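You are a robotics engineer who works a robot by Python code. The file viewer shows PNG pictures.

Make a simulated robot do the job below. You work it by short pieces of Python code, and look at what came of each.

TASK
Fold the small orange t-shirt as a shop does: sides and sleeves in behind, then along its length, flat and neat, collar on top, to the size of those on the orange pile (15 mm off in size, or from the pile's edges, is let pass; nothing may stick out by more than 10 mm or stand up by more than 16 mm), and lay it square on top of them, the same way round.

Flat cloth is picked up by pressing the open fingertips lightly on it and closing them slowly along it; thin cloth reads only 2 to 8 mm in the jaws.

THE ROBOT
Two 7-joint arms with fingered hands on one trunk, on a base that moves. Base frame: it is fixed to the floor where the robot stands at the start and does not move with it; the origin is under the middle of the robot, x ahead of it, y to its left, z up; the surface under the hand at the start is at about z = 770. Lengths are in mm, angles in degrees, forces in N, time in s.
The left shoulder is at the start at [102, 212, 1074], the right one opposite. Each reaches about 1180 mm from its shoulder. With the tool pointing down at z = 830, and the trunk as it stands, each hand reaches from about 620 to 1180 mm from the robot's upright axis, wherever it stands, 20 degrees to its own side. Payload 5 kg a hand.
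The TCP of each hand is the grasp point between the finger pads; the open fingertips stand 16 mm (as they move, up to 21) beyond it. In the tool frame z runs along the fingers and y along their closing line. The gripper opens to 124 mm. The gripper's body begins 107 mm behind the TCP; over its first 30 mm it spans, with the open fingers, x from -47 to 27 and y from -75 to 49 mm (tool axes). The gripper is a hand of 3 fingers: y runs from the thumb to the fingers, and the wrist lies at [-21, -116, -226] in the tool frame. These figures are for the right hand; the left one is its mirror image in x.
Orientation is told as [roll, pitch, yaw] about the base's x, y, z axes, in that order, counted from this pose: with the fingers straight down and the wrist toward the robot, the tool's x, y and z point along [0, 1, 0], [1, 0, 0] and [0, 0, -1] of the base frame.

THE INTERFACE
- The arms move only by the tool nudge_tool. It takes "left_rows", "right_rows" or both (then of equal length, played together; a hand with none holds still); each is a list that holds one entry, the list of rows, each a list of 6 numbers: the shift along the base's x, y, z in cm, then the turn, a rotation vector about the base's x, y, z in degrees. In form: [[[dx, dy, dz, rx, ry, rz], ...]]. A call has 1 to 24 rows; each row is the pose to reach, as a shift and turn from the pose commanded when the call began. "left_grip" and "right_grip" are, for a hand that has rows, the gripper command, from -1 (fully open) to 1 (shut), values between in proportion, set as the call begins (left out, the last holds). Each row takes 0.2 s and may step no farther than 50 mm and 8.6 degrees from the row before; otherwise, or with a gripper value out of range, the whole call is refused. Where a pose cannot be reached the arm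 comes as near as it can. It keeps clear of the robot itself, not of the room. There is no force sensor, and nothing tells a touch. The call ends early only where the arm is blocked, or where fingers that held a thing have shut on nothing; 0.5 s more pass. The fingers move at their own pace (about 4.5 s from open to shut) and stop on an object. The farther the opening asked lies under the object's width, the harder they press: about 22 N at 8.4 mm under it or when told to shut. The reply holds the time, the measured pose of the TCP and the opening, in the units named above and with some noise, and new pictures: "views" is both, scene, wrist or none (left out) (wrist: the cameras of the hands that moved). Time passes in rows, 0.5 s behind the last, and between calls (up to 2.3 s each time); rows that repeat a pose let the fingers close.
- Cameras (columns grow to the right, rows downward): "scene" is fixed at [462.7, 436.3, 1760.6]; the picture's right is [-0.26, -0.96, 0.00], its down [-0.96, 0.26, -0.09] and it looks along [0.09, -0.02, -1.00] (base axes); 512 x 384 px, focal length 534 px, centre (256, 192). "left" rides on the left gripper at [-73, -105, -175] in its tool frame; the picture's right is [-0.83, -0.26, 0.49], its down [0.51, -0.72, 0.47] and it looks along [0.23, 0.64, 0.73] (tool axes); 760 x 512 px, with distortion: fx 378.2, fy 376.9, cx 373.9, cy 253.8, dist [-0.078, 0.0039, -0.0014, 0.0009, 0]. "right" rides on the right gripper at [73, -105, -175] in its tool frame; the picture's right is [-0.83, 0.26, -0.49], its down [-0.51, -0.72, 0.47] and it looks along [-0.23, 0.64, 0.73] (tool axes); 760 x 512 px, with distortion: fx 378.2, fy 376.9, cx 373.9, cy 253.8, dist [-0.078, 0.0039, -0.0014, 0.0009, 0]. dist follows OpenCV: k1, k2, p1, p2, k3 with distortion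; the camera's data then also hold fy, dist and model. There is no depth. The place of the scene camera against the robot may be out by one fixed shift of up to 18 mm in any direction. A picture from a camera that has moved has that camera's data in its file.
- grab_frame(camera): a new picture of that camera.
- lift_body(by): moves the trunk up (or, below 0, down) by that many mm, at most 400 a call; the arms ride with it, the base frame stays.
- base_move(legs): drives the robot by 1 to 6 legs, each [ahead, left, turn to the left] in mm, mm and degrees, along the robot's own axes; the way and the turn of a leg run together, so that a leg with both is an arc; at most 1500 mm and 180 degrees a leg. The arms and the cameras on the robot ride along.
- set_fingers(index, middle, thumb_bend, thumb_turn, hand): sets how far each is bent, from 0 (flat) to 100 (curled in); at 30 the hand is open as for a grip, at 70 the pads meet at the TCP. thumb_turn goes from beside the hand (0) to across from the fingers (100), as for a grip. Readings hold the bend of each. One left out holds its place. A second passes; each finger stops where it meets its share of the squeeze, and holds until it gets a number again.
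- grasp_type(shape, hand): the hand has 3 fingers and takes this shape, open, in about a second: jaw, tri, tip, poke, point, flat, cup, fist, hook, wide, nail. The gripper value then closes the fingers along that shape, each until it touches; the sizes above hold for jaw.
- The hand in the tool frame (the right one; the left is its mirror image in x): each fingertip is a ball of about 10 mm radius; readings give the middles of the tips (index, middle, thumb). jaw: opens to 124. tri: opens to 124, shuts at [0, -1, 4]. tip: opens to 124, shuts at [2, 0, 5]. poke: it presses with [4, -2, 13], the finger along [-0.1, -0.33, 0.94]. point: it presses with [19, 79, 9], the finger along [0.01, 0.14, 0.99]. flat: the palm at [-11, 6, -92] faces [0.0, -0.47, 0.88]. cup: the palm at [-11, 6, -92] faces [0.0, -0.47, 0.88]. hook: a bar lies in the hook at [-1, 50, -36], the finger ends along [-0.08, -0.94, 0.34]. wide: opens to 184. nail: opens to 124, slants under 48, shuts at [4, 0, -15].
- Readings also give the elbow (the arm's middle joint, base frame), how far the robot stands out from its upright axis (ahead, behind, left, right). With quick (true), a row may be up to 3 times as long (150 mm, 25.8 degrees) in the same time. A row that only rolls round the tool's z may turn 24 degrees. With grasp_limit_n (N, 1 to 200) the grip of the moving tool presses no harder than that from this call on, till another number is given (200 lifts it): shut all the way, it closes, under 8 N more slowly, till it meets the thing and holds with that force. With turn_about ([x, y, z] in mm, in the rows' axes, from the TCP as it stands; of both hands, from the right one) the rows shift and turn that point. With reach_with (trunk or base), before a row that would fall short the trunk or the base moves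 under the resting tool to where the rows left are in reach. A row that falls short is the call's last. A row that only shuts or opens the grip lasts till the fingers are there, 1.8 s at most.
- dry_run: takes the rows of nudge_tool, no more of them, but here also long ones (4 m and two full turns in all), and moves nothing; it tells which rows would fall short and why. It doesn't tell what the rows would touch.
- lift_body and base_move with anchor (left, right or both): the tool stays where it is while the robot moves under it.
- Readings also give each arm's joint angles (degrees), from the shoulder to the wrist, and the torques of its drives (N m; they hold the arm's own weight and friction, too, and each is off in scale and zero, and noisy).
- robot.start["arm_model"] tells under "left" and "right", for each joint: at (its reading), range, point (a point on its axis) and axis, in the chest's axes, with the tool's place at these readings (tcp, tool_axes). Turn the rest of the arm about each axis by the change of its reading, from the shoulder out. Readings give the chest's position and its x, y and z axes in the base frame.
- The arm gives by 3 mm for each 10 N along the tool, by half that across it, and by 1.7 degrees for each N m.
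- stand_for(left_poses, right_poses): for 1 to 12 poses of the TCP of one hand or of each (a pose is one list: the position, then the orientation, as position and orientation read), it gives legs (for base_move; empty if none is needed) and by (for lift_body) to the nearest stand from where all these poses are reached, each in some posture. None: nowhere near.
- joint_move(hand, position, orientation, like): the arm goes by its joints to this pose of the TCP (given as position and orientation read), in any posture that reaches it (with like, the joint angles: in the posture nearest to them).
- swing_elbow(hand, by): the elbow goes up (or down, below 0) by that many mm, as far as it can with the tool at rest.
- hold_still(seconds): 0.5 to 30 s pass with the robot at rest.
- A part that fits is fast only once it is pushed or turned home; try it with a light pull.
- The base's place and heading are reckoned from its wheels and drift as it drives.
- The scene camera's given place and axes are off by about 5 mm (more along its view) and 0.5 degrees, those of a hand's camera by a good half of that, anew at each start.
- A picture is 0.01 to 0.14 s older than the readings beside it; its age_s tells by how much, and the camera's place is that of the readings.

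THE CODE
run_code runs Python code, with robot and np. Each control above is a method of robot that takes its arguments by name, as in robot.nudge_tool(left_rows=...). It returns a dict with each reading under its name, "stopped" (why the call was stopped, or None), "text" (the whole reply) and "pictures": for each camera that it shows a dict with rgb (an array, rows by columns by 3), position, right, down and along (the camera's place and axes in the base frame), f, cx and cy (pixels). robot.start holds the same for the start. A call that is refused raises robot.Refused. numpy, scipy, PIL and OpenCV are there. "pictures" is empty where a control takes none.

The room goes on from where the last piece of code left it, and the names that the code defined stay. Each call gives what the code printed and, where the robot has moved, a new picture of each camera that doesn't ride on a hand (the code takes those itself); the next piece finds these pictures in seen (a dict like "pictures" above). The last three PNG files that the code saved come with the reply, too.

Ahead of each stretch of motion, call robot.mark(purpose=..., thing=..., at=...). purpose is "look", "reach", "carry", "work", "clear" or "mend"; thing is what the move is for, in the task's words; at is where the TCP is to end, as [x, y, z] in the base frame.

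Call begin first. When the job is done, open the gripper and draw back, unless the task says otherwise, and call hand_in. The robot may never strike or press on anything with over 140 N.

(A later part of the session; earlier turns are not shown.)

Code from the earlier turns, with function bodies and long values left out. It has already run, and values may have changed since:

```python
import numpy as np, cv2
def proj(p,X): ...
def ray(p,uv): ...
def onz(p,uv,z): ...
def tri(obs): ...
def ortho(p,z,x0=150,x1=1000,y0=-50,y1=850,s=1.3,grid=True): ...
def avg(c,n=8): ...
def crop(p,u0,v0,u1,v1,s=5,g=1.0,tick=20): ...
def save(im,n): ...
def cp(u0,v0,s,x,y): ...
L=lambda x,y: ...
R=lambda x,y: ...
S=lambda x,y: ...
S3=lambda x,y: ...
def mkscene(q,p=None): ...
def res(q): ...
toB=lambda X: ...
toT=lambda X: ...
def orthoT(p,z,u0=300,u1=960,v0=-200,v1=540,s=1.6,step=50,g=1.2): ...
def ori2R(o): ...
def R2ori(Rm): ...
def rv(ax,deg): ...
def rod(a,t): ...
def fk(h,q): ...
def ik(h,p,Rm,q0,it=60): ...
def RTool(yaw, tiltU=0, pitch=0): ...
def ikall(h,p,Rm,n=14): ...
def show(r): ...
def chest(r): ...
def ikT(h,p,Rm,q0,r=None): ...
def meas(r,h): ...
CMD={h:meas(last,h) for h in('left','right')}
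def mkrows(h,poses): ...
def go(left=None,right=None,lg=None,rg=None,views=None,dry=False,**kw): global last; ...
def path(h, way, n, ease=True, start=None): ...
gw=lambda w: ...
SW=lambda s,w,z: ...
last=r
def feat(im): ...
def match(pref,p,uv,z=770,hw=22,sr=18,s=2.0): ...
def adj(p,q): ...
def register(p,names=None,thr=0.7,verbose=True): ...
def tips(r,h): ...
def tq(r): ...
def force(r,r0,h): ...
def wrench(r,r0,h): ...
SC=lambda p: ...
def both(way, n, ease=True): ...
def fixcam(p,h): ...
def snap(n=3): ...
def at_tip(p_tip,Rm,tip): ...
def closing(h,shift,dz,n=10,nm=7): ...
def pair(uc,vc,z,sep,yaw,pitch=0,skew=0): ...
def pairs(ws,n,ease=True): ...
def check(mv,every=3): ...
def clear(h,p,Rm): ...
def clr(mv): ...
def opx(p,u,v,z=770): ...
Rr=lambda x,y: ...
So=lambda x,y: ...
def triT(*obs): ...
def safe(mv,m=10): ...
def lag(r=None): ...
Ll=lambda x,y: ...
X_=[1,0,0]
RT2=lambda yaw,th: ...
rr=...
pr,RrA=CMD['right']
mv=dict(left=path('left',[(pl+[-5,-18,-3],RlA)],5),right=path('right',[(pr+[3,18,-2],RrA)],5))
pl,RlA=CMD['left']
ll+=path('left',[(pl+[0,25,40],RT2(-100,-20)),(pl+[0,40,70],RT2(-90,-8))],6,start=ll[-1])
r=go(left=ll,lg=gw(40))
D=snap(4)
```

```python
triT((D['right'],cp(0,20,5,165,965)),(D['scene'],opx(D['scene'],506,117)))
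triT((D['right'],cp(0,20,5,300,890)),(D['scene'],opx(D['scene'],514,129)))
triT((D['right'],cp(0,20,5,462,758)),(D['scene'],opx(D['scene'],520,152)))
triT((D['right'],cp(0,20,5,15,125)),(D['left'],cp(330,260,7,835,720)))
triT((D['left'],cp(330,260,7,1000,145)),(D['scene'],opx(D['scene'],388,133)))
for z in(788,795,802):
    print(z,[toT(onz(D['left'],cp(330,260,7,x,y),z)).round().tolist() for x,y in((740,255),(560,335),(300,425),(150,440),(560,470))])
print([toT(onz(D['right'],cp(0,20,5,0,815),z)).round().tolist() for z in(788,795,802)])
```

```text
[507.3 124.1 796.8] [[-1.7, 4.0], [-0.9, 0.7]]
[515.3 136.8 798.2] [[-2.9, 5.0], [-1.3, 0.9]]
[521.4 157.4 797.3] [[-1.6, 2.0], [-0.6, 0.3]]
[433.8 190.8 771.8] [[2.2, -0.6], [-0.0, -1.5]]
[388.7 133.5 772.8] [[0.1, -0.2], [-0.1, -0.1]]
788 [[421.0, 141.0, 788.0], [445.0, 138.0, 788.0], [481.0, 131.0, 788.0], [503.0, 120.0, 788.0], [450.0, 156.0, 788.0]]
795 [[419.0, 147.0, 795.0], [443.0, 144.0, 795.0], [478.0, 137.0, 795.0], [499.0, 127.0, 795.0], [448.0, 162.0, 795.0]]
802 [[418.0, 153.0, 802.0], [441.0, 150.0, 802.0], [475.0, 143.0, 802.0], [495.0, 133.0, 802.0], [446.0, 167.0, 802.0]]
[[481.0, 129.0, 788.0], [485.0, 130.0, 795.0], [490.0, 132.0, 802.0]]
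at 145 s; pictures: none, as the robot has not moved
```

```python
Rm=RT2(-103,15)
pl=at_tip([446,127,794.5],Rm,[3.5,30,5]); print(pl,(Rm@np.array(last['left_fingertips']).T).T+pl)
mv=dict(left=path('left',[(pl+[0,0,32],Rm),(pl,Rm)],9)); safe(mv)
robot.mark(purpose='mend',thing='small orange t-shirt, right cuff',at=list(toB(pl)))
r=go(**mv); lag()
D=snap(1); a_=crop(D['left'],320,240,520,420,4,1.6)
ll=[(pl+np.array([1.5,6,-4])*min(1,(i+1)/5),Rm) for i in range(8)]
ll+=path('left',[(pl+[5,18,14],RT2(-105,8)),(pl+[8,35,25],RT2(-107,-2))],4,start=ll[-1])
r=go(left=ll,lg=1); tq(r)
D=snap(2)
save(np.hstack([a_,crop(D['left'],320,240,520,420,4,1.6)]),'a.png'); save(crop(D['right'],0,0,260,280,4,1.5),'b.png')
```

```text
[448.8 154.8 807.1] [[435.7 131.3 794.3]
 [458.1 124.9 795.2]
 [455.3 184.7 811.1]]
left {'shelf': 174, 'wall': 392, 'table': 85}
left 0/34 0/34 0/36 [ 95.  37. -82. 108.  86. -74. -48.] [ 218.  558. 1072.]
left T [448.8 154.7 807.1] ori [0.0, 14.9, -88.7] w 40.0 q [ 87.  36. -73. 108.  82. -81. -49.] elb [ 203.  547. 1027.]
right T [687.1 163.8 800.6] ori [-0.3, 37.8, 104.1] w 0.0 q [101.  11. -82.  60.  73. -86. -30.] elb [ 457. -152. 1096.]
t 147.6 stopped None
 lag left [ 0.  -0.1  0. ]
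 lag right [-0.9 -0.2  0.6]
left T [456.9 189.9 832.6] ori [0.0, -2.3, -92.5] w 0.0 q [ 84.  41. -65. 102. 101. -79. -66.] elb [ 165.  576. 1025.]
right T [687.1 164.1 800.5] ori [-0.3, 37.8, 104.1] w 0.0 q [101.  11. -82.  60.  73. -86. -30.] elb [ 457. -152. 1096.]
t 150.4 stopped None
  left [36.72, 5.84, 13.69, 5.68, 1.08, -0.48, 0.07] [69.0, 71.0, 70.0, 100.0] [[-10.0, 5.5, 6.3], [15.1, 4.7, 5.1], [0.0, -12.7, 5.0]]
  right [52.31, -0.93, 14.46, 6.64, -0.13, 0.07, -0.02] [70.0, 71.0, 70.0, 100.0] [[8.6, 6.0, 5.9], [-14.8, 3.3, 2.9], [0.6, -12.6, 4.2]]
at 150 s; pictures: scene, a.png, b.png
```

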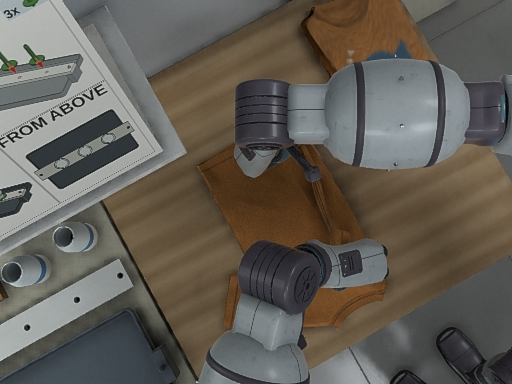

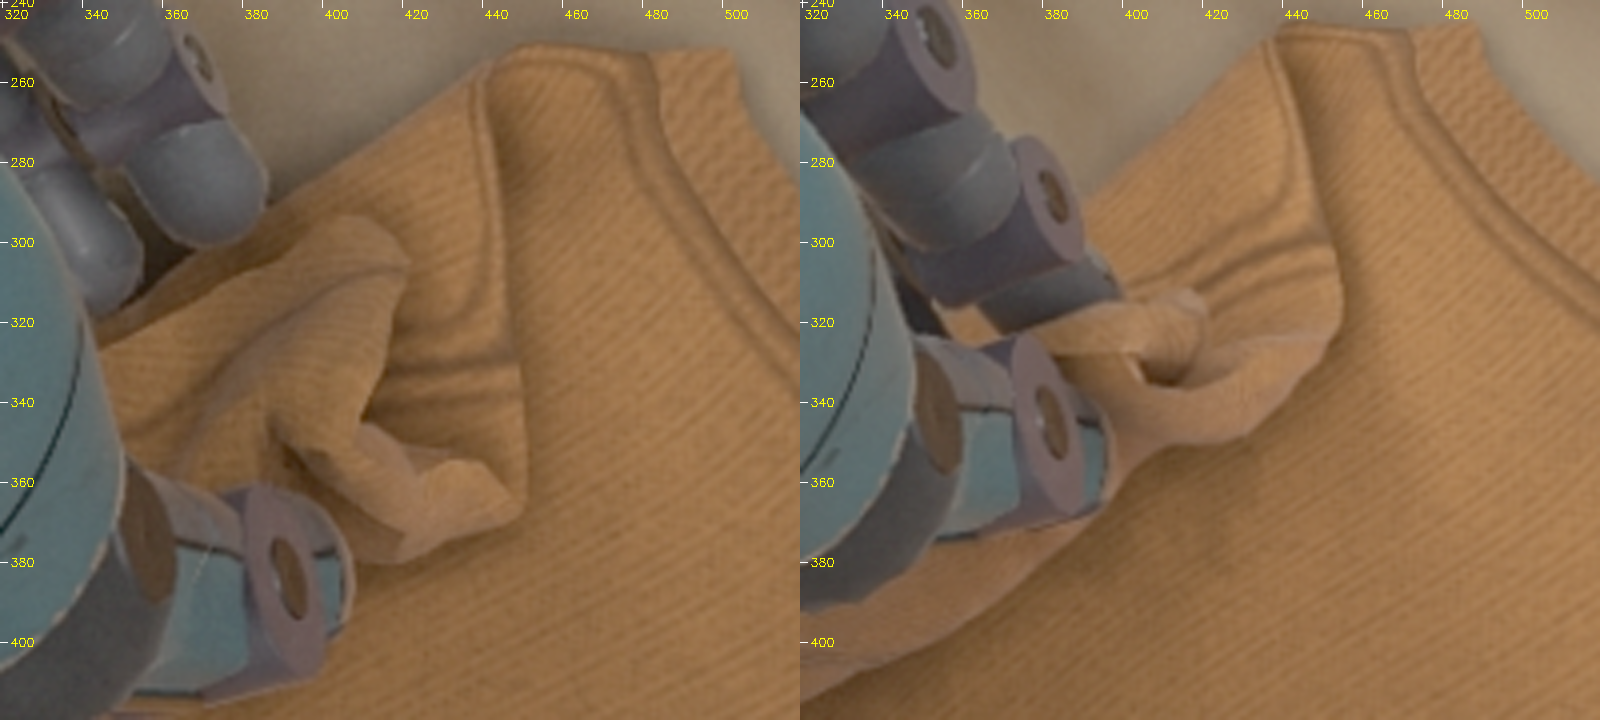

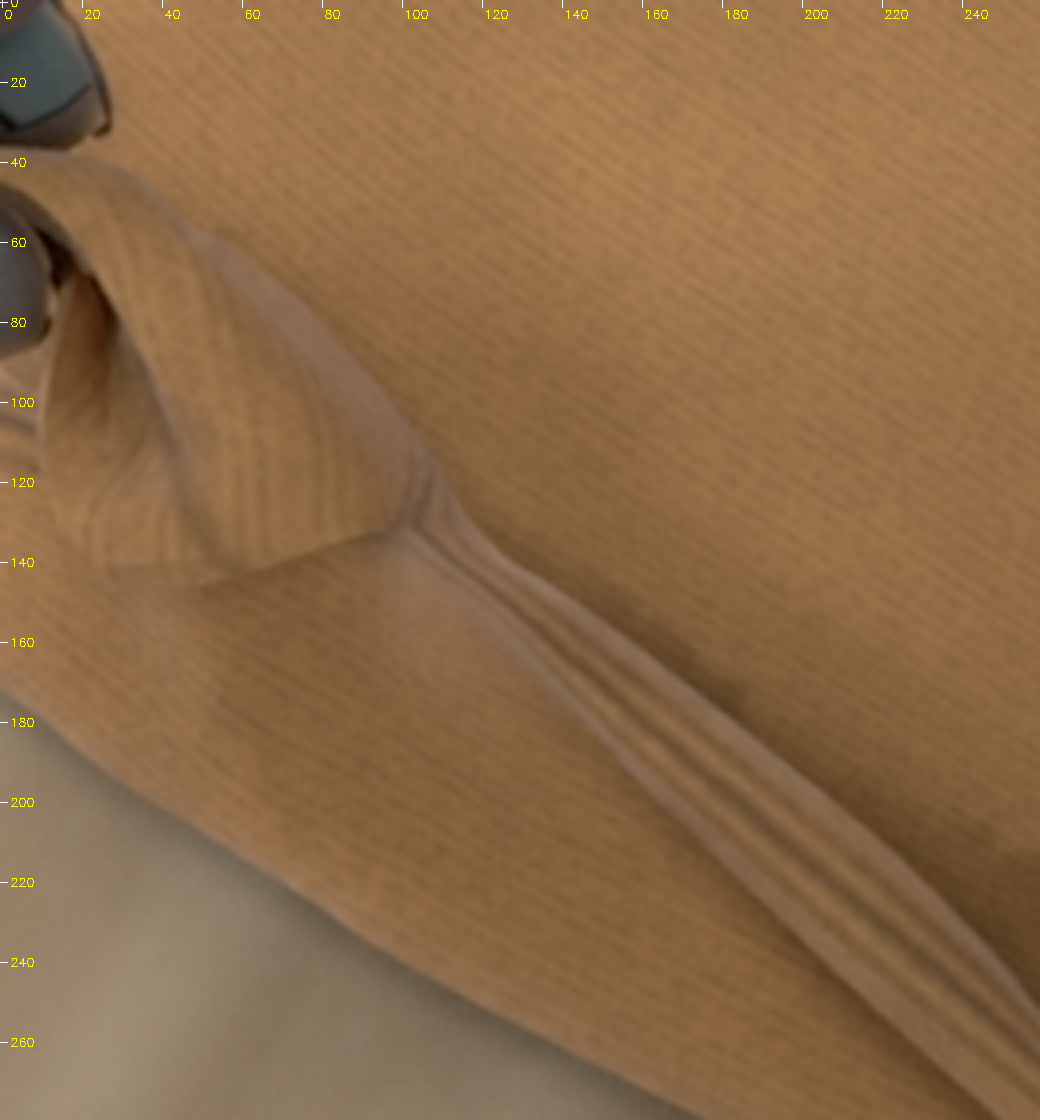

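```python
mv=dict(left=path('left',[(np.array([462,212,822.]),RT2(-112,-20)),(np.array([464,224,802.]),RT2(-116,-36))],7)); safe(mv)
robot.mark(purpose='work',thing='small orange t-shirt, lay the right sleeve flat',at=list(toB(mv['left'][-1][0])))
r=go(**mv); tq(r); lag()
D=snap(2)
save(np.hstack([D[c]['rgb'] for c in('left','right')]),'a.png')
save(orthoT(D['scene'],770,310,860,-80,480,s=2.0),'b.png')
```

```text
left {'shelf': 102, 'wall': 291, 'table': 35}
left 0/38 0/24 0/18 [ 73.  34. -53.  77. 126. -97. -94.] [155. 531. 952.]
left T [464.  223.8 802.2] ori [0.1, -36.3, -101.4] w 0.0 q [ 75.  36. -57.  77. 129. -95. -96.] elb [159. 539. 966.]
right T [687.1 164.  800.6] ori [-0.3, 37.8, 104.1] w 0.0 q [101.  11. -82.  60.  73. -86. -30.] elb [ 456. -152. 1096.]
t 152.4 stopped None
  left [38.7, 9.19, 11.41, 7.79, 1.55, -1.02, 0.17] [69.0, 71.0, 70.0, 100.0] [[-10.0, 5.5, 6.3], [15.1, 4.7, 5.1], [0.1, -11.8, 4.1]]
  right [51.5, -1.07, 15.54, 5.95, -0.06, 0.13, 0.09] [70.0, 71.0, 70.0, 100.0] [[8.6, 6.0, 5.9], [-14.8, 3.3, 2.9], [0.6, -12.6, 4.2]]
 lag left [ 0.  -0.2  0.2]
 lag right [-0.9 -0.   0.6]
at 152 s; pictures: scene, a.png, b.png
```

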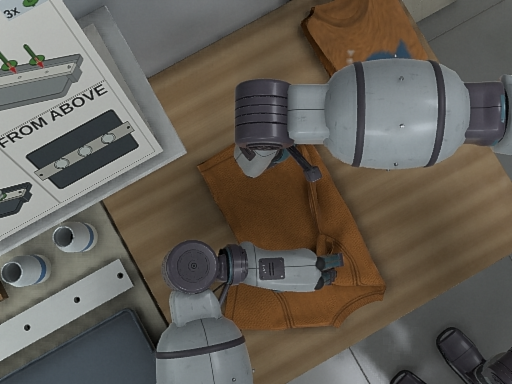

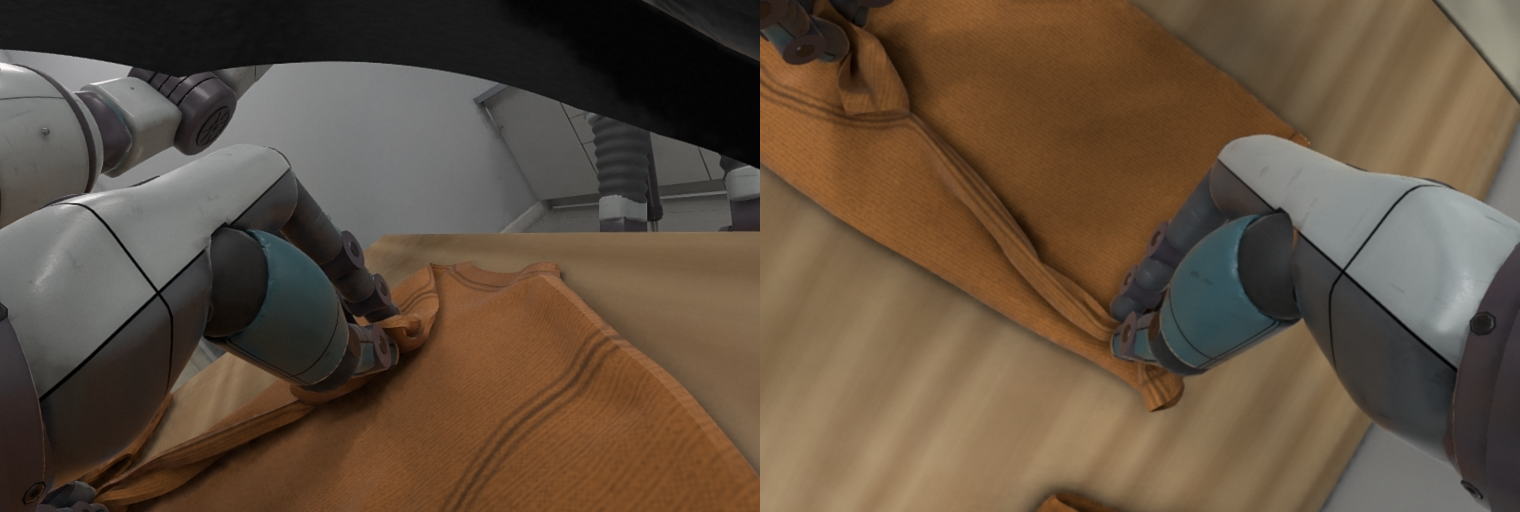

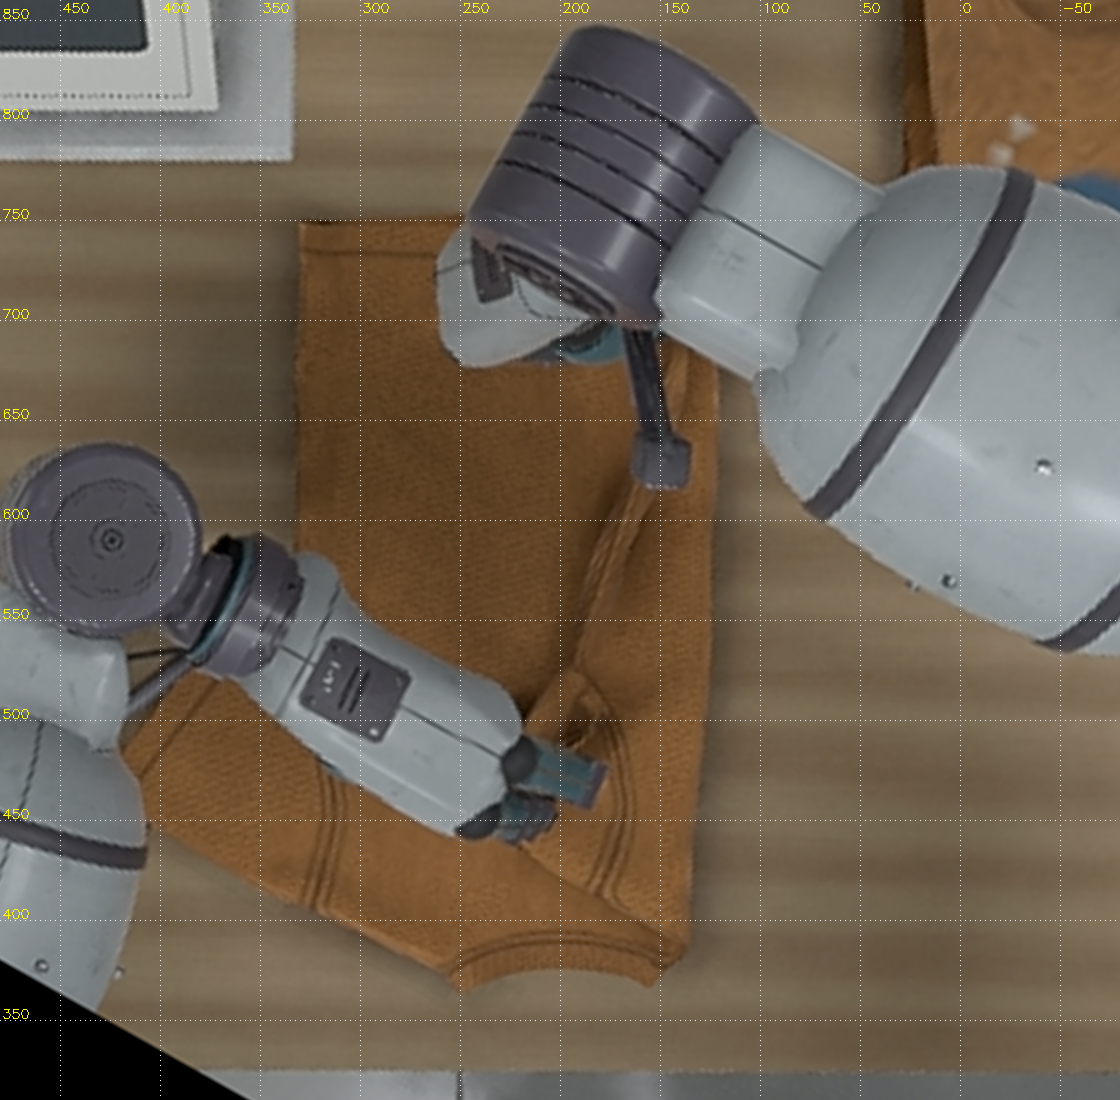

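```python
ll=path('left',[(np.array([462,188,846.]),RT2(-108,-20)),(np.array([460,140,864.]),RT2(-95,-5)),(np.array([460,108,842.]),RT2(-90,0))],10)
rr=path('right',[(np.array([688,148,812.]),RT2(90,28)),(np.array([688,128,816.]),RT2(90,20)),(np.array([688,112,808.]),RT2(90,16))],10)
ll+=path('left',[(np.array([461,135,846.]),RT2(-98,-12)),(np.array([462,175,826.]),RT2(-106,-26)),(np.array([462,198,803.]),RT2(-110,-34))],10,start=ll[-1])
rr+=path('right',[(np.array([688,126,813.]),RT2(90,24)),(np.array([688,144,808.]),RT2(90,34)),(np.array([688,156,800.]),RT2(90,40))],10,start=rr[-1])
mv=dict(left=ll,right=rr); safe(mv)
robot.mark(purpose='mend',thing='small orange t-shirt, set the right fold on its line',at=list(toB(ll[-1][0])))
r=go(**mv); tq(r); lag()
D=snap(2)
save(np.hstack([D[c]['rgb'] for c in('left','right')]),'a.png')
save(orthoT(D['scene'],770,310,860,-80,480,s=2.0),'b.png')
```

```text
left {'shelf': 102, 'wall': 297, 'table': 39}
right {'shelf': 45, 'wall': 164, 'table': 70}
left 0/21 0/37 0/35 0/40 0/31 0/25 [ 68.  34. -48.  83. 121. -90. -88.] [134. 528. 932.]
right 0/32 0/38 0/42 0/39 0/33 0/31 [104.  11. -89.  59.  78. -84. -30.] [ 463. -149. 1117.]
left T [461.7 197.8 803.7] ori [0.4, -34.0, -95.8] w 0.0 q [ 73.  38. -57.  83. 127. -86. -91.] elb [142. 549. 962.]
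right T [687.5 155.1 801.3] ori [-0.2, 40.0, 104.2] w 0.0 q [101.  11. -83.  59.  72. -88. -30.] elb [ 457. -150. 1097.]
t 156.9 stopped None
  left [37.52, 10.21, 12.12, 8.01, 1.59, -0.78, 0.17] [69.0, 71.0, 70.0, 100.0] [[-10.0, 5.5, 6.3], [15.1, 4.7, 5.1], [0.1, -11.8, 4.1]]
  right [52.67, -1.02, 14.33, 5.88, -0.17, 0.11, 0.09] [70.0, 71.0, 70.0, 100.0] [[8.5, 5.8, 6.0], [-14.8, 3.3, 2.9], [0.6, -12.6, 4.2]]
 lag left [-0.3 -0.2  0.7]
 lag right [-0.5 -0.9  1.3]
at 157 s; pictures: scene, a.png, b.png
```

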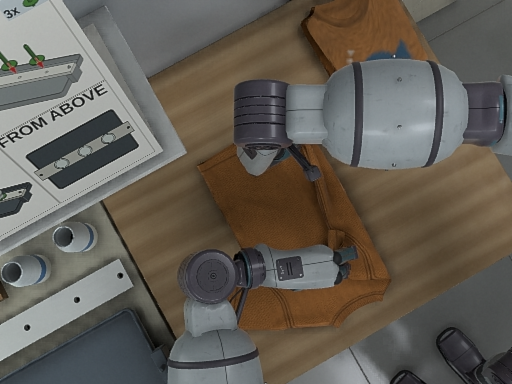

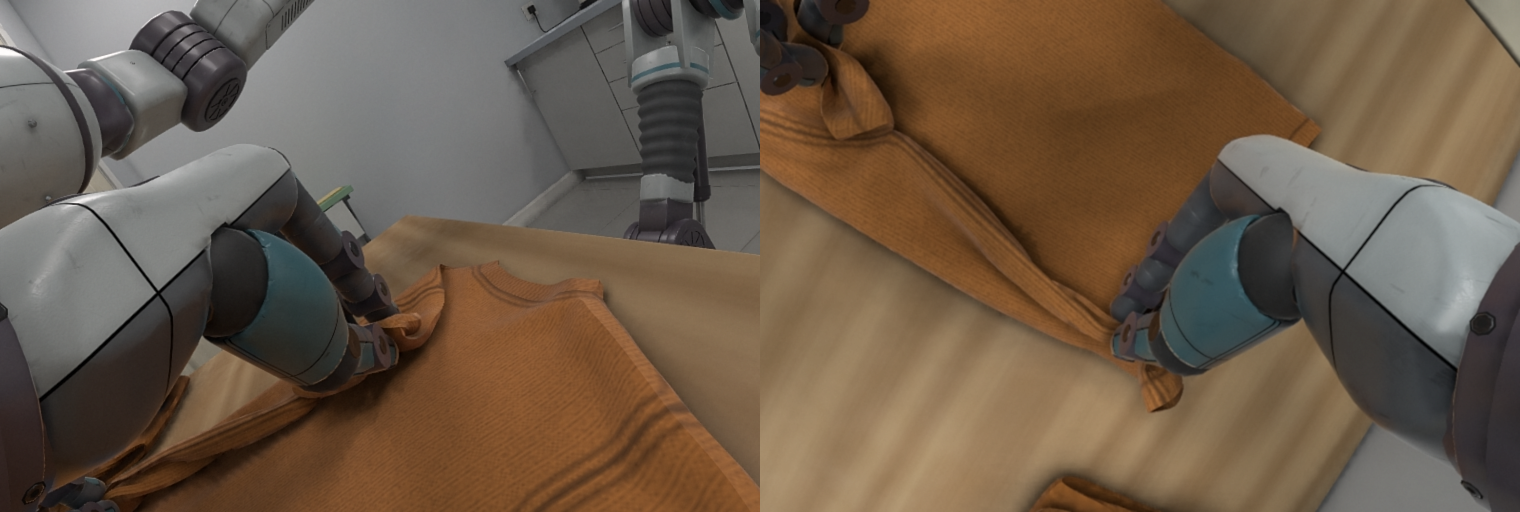

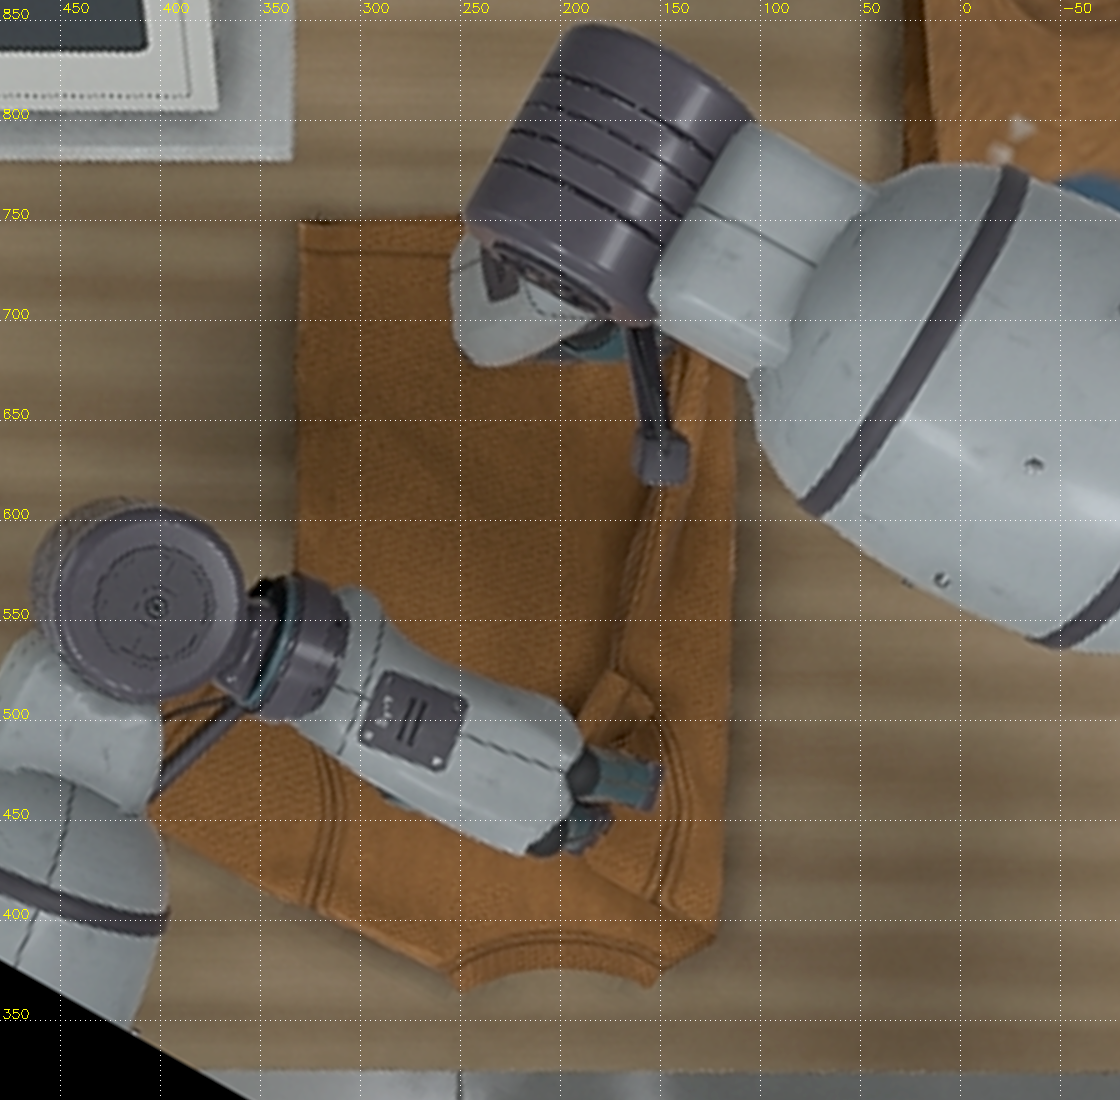

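```python
pl,RlA=CMD['left']; pr,RrA=CMD['right']
ll=[(pl+[0,2,3],RlA),(pl+[0,5,7],RlA),(pl+[0,8,12],RlA)]; ll+=path('left',[(pl+[3,8,35],RT2(-104,-15)),(np.array([474,175,850.]),RT2(-98,10))],7,start=ll[-1])
rr=[(pr+[0,2,3],RrA),(pr+[0,5,8],RrA),(pr+[0,8,14],RrA)]; rr+=path('right',[(pr+[0,8,36],RT2(90,20)),(np.array([690,135,850.]),RT2(90,-10))],7,start=rr[-1])
mv=dict(left=ll,right=rr); safe(mv)
robot.mark(purpose='clear',thing='small orange t-shirt, let go of the right side',at=list(toB(ll[-1][0])))
r=go(**mv,lg=gw(38),rg=gw(38))
D=snap(3)
save(np.hstack([D[c]['rgb'] for c in('left','right')]),'a.png')
save(orthoT(D['scene'],770,310,860,-80,480,s=2.0),'b.png')
save(np.hstack([crop(D['left'],320,240,540,440,3.6,1.6),crop(D['right'],180,280,460,480,3.6,1.5)]),'c.png')
```

```text
left {'shelf': 115, 'wall': 315, 'table': 42}
right {'shelf': 37, 'wall': 162, 'table': 73}
left 0/25 0/31 0/39 0/38 [ 95.  40. -77. 106.  92. -74. -48.] [ 206.  573. 1084.]
right 0/30 0/36 0/50 0/50 [ 83.  30. -53.  79.  90. -65. -47.] [ 397. -326. 1000.]
Traceback (most recent call last):
  File "code62", line 7, in <module>
    r=go(**mv,lg=gw(38),rg=gw(38))
  File "code11", line 18, in go
    r=robot.nudge_tool(**a); last=r; LOG.append(r)
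Refused: row 7 steps farther than a row can; nothing moved
at 157 s; pictures: scene
```

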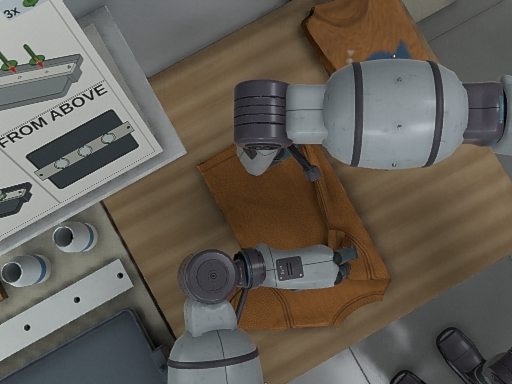

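```python
ll=[(pl+[0,2,3],RlA),(pl+[0,5,7],RlA),(pl+[0,8,12],RlA)]; ll+=path('left',[(pl+[3,8,35],RT2(-104,-15)),(np.array([474,175,850.]),RT2(-98,10))],10,start=ll[-1])
rr=[(pr+[0,2,3],RrA),(pr+[0,5,8],RrA),(pr+[0,8,14],RrA)]; rr+=path('right',[(pr+[0,8,36],RT2(90,20)),(np.array([690,135,850.]),RT2(90,-10))],10,start=rr[-1])
mv=dict(left=ll,right=rr)
r=go(**mv,lg=gw(38),rg=gw(38))
D=snap(3)
save(np.hstack([D[c]['rgb'] for c in('left','right')]),'a.png')
save(orthoT(D['scene'],770,310,860,-80,480,s=2.0),'b.png')
save(np.hstack([crop(D['left'],300,260,520,460,3.6,1.6),crop(D['right'],180,280,460,480,3.6,1.5)]),'c.png')
```

```text
left T [473.9 175.2 850.9] ori [0.0, 10.1, -83.3] w 38.2 q [ 91.  39. -71. 106.  90. -78. -48.] elb [ 201.  566. 1056.]
right T [689.4 134.4 850.4] ori [-0.1, -10.2, 104.4] w 39.0 q [ 86.  32. -59.  80.  94. -61. -47.] elb [ 404. -338. 1021.]
t 160.0 stopped None
at 160 s; pictures: scene, a.png, b.png, c.png
```

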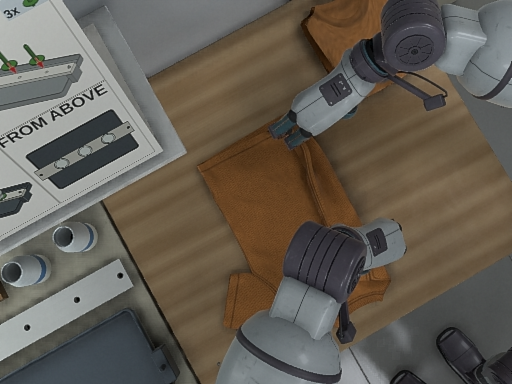

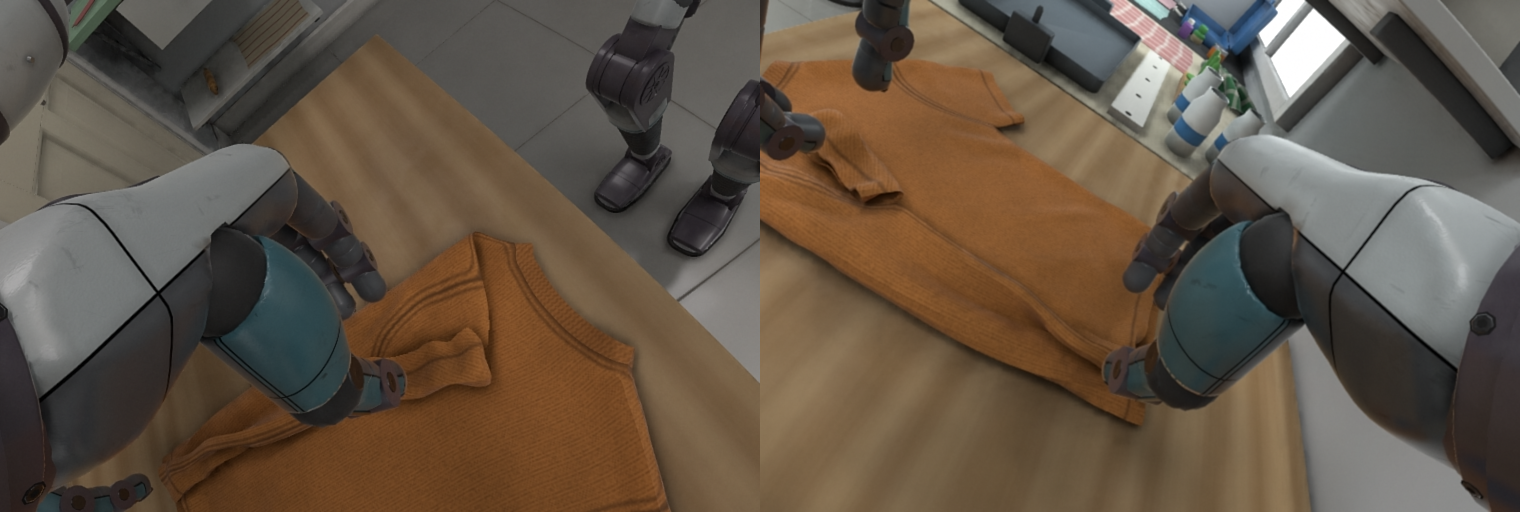

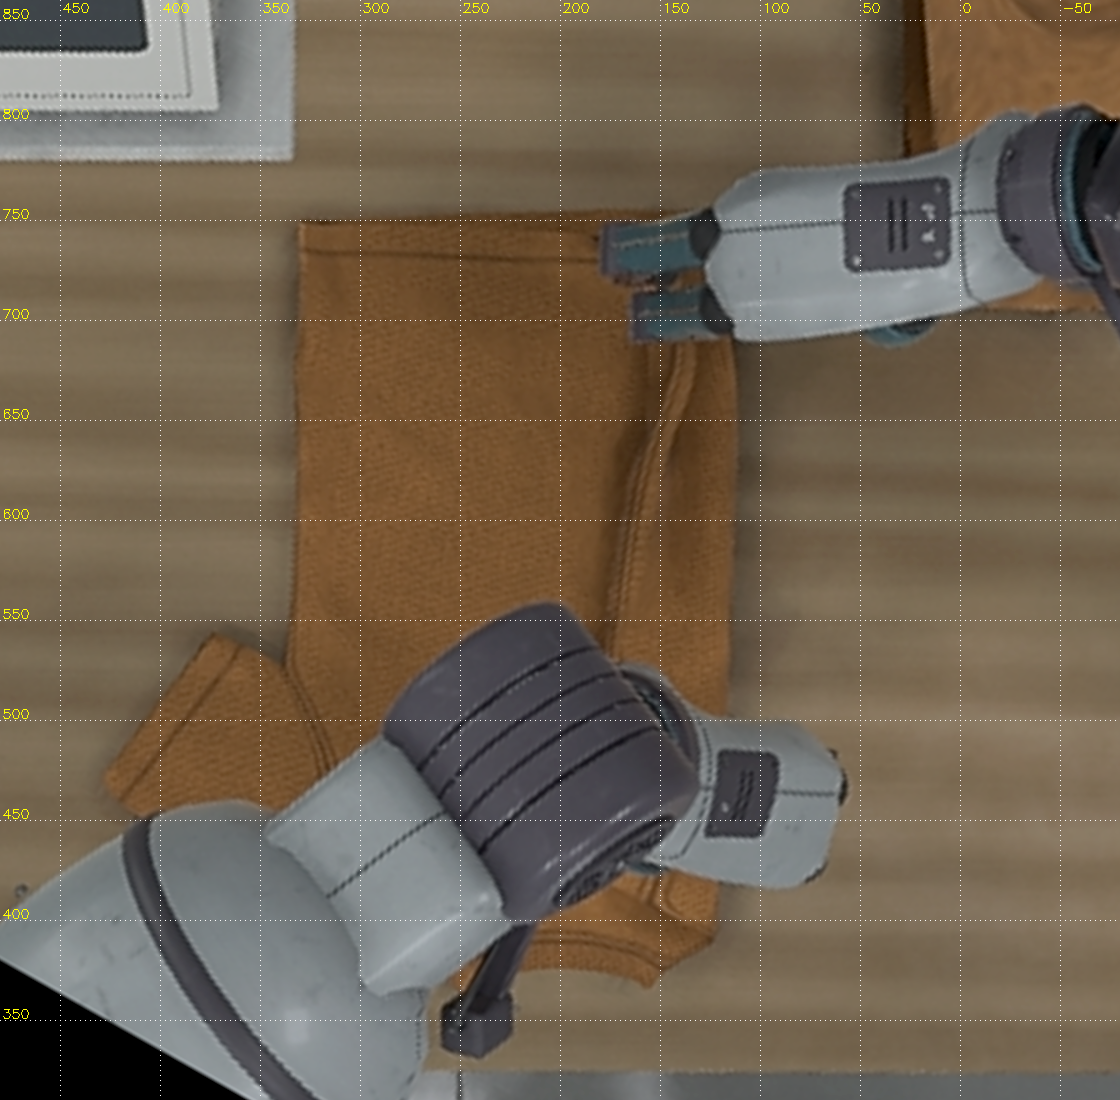

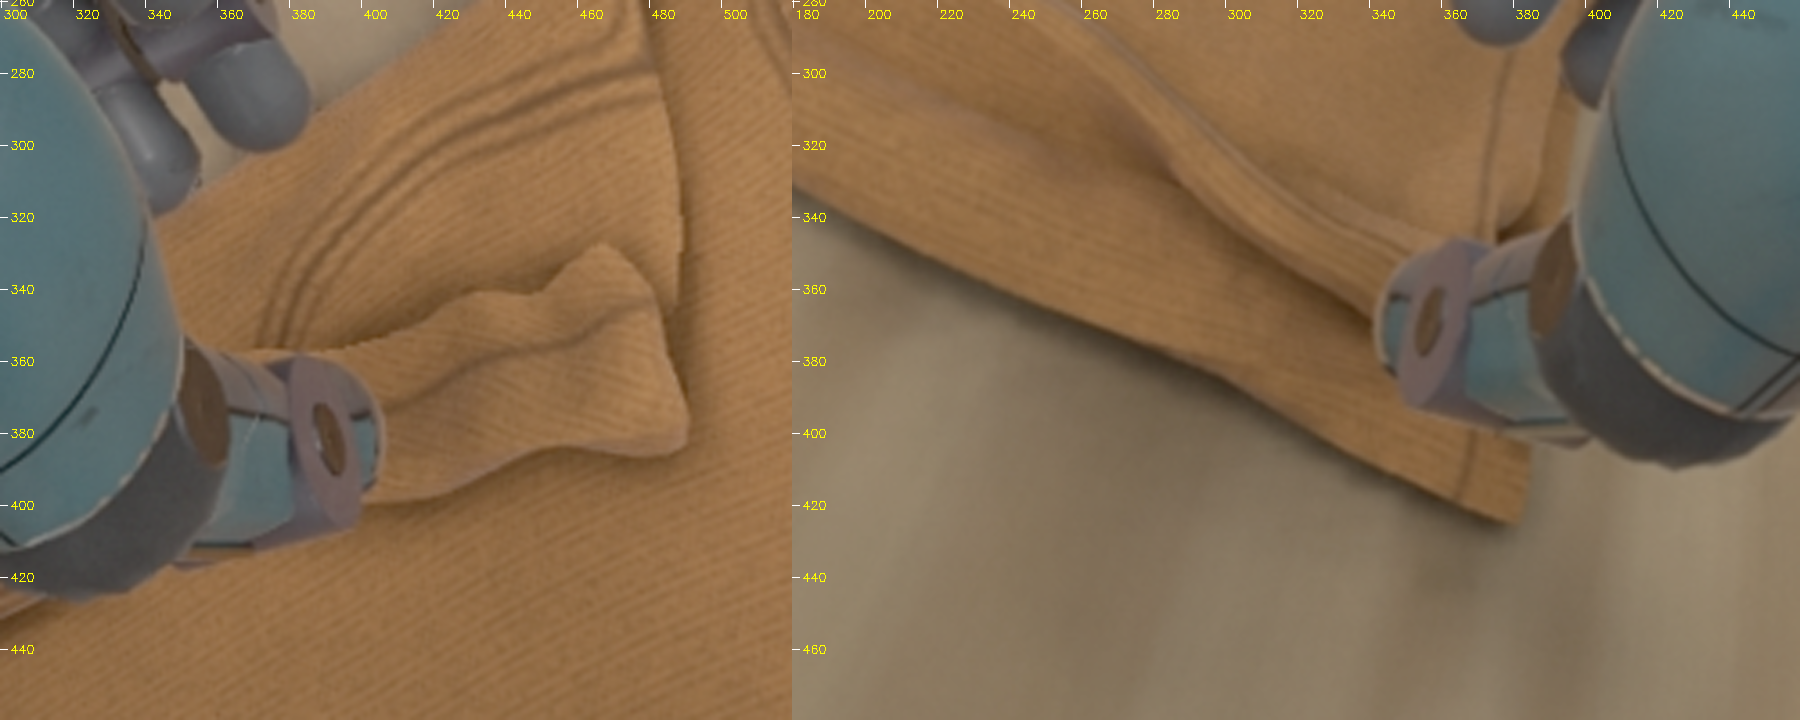

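```python
RmL=RT2(-96,16); fL=np.array([3.5,29,5.]); RmR=RT2(90,-16); thR=np.array([0.2,-30,3.4])
print([toT(onz(D['left'],uv,788)).round().tolist() for uv in((467,328),(430,341),(385,357),(490,403),(410,398))],[toT(onz(D['right'],uv,788)).round().tolist() for uv in((105,205),(140,196),(320,350))])
ll=path('left',[(at_tip([474,148,805],RmL,fL),RmL),(at_tip([474,156,787.5],RmL,fL),RmL)],5)
ll+=path('left',[(at_tip([478,205,787.5],RmL,fL),RmL),(at_tip([484,256,786],RmL,fL),RmL)],9,start=ll[-1])
rr=path('right',[(at_tip([705,106,810],RmR,thR),RmR),(at_tip([705,116,791],RmR,thR),RmR)],5)
rr+=path('right',[(at_tip([705,150,789],RmR,thR),RmR),(at_tip([705,182,787],RmR,thR),RmR)],9,start=rr[-1])
ll+=path('left',[(ll[-1][0]+[0,12,30],RmL),(np.array([470,340,865.]),RT2(-105,0))],5,start=ll[-1])
rr+=path('right',[(rr[-1][0]+[0,8,30],RmR),(np.array([695,240,865.]),RT2(90,-8))],5,start=rr[-1])
mv=dict(left=ll,right=rr); safe(mv)
robot.mark(purpose='work',thing='small orange t-shirt, smooth the right sleeve and side flat',at=list(toB(ll[13][0])))
r=go(**mv)
D=snap(3)
save(np.hstack([D[c]['rgb'] for c in('left','right')]),'a.png')
save(orthoT(D['scene'],770,310,860,-80,480,s=2.0),'b.png')
```

```text
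[[434.0, 189.0, 788.0], [460.0, 182.0, 788.0], [494.0, 172.0, 788.0], [449.0, 236.0, 788.0], [492.0, 206.0, 788.0]] [[515.0, 161.0, 788.0], [525.0, 182.0, 788.0], [681.0, 142.0, 788.0]]
left {'shelf': 127, 'wall': 353, 'table': 77}
right {'shelf': 70, 'wall': 147, 'table': 55}
left 0/38 0/39 0/40 0/40 0/37 0/33 [ 91.  52. -69.  97. 110. -82. -78.] [ 120.  635. 1094.]
right 0/51 0/49 0/46 0/43 0/43 0/43 [ 89.  20. -57.  72.  85. -64. -42.] [ 427. -237. 1019.]
left T [470.2 339.5 865.3] ori [0.2, -0.3, -90.6] w 38.5 q [ 88.  51. -65.  97. 108. -84. -77.] elb [ 118.  631. 1079.]
right T [694.7 239.2 866.3] ori [0.3, -8.1, 104.4] w 39.0 q [ 92.  22. -63.  72.  90. -61. -41.] elb [ 435. -248. 1039.]
t 164.3 stopped None
at 164 s; pictures: scene, a.png, b.png
```

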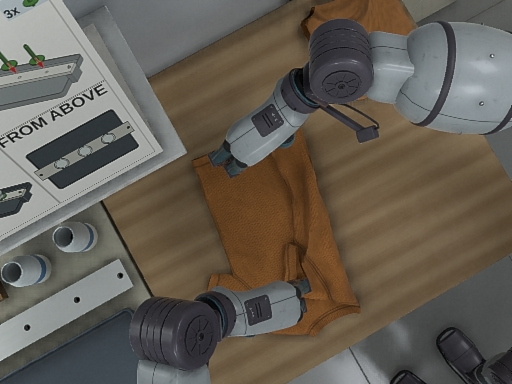

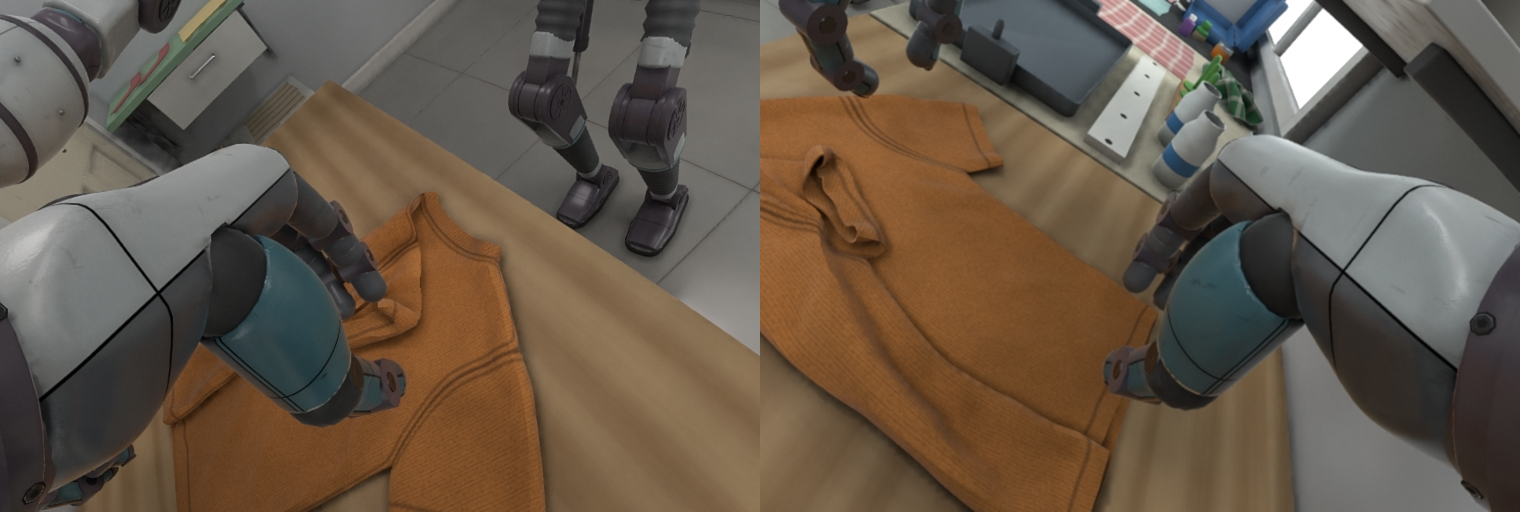

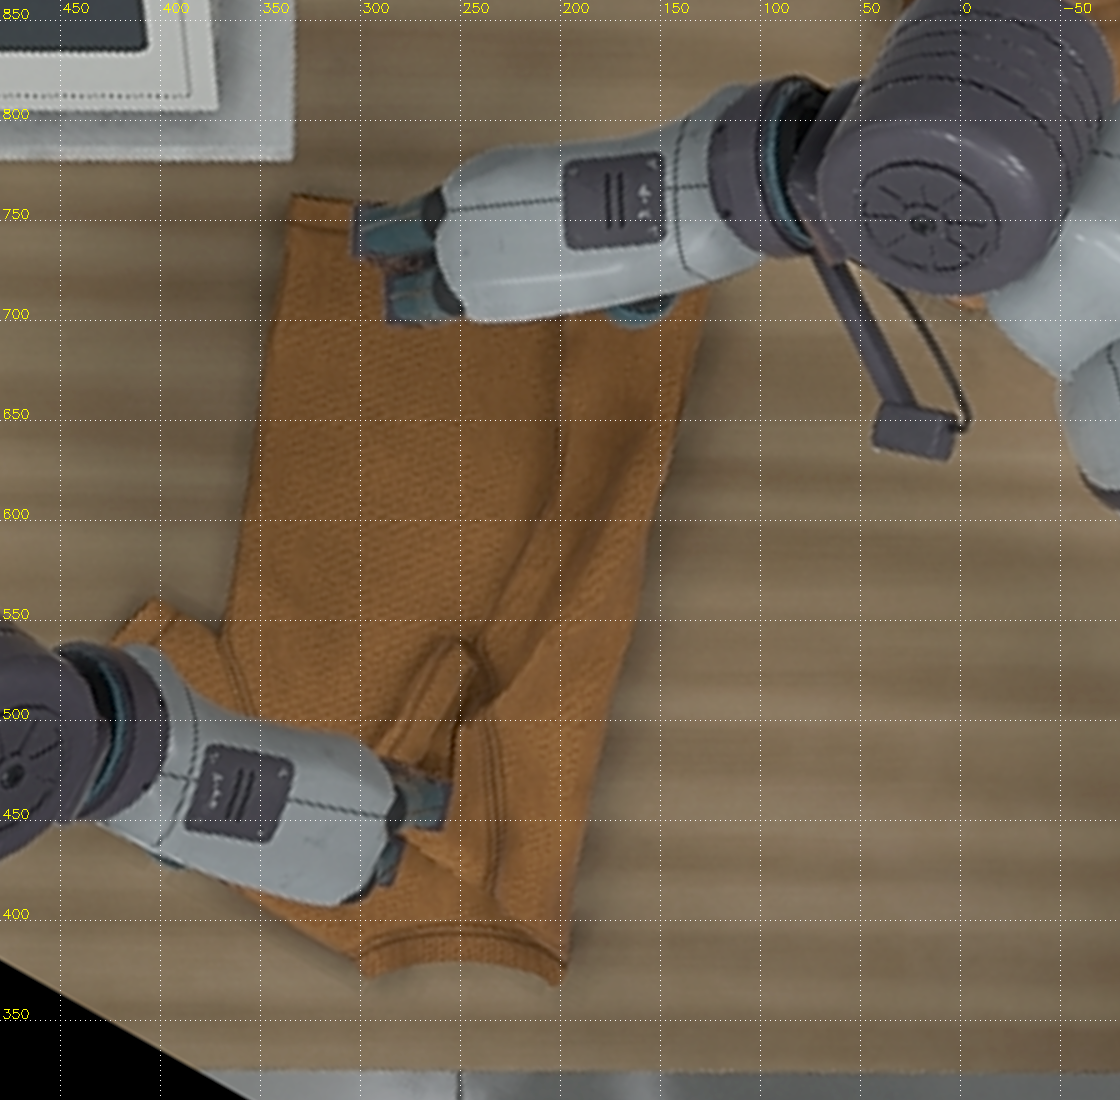

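```python
D=snap(3)
save(orthoT(D['scene'],770,310,860,-80,480,s=2.0),'a.png')
save(D['left']['rgb'],'b.png')
save(D['right']['rgb'],'c.png')
print(CMD)
```

```text
{'left': (array([470., 340., 865.]), array([[ 1. , -0.3,  0. ],
       [-0.3, -1. ,  0. ],
       [-0. , -0. , -1. ]])), 'right': (array([695., 240., 865.]), array([[-1. ,  0. ,  0. ],
       [ 0. ,  1. ,  0.1],
       [ 0. ,  0.1, -1. ]]))}
at 164 s; pictures: a.png, b.png, c.png
```

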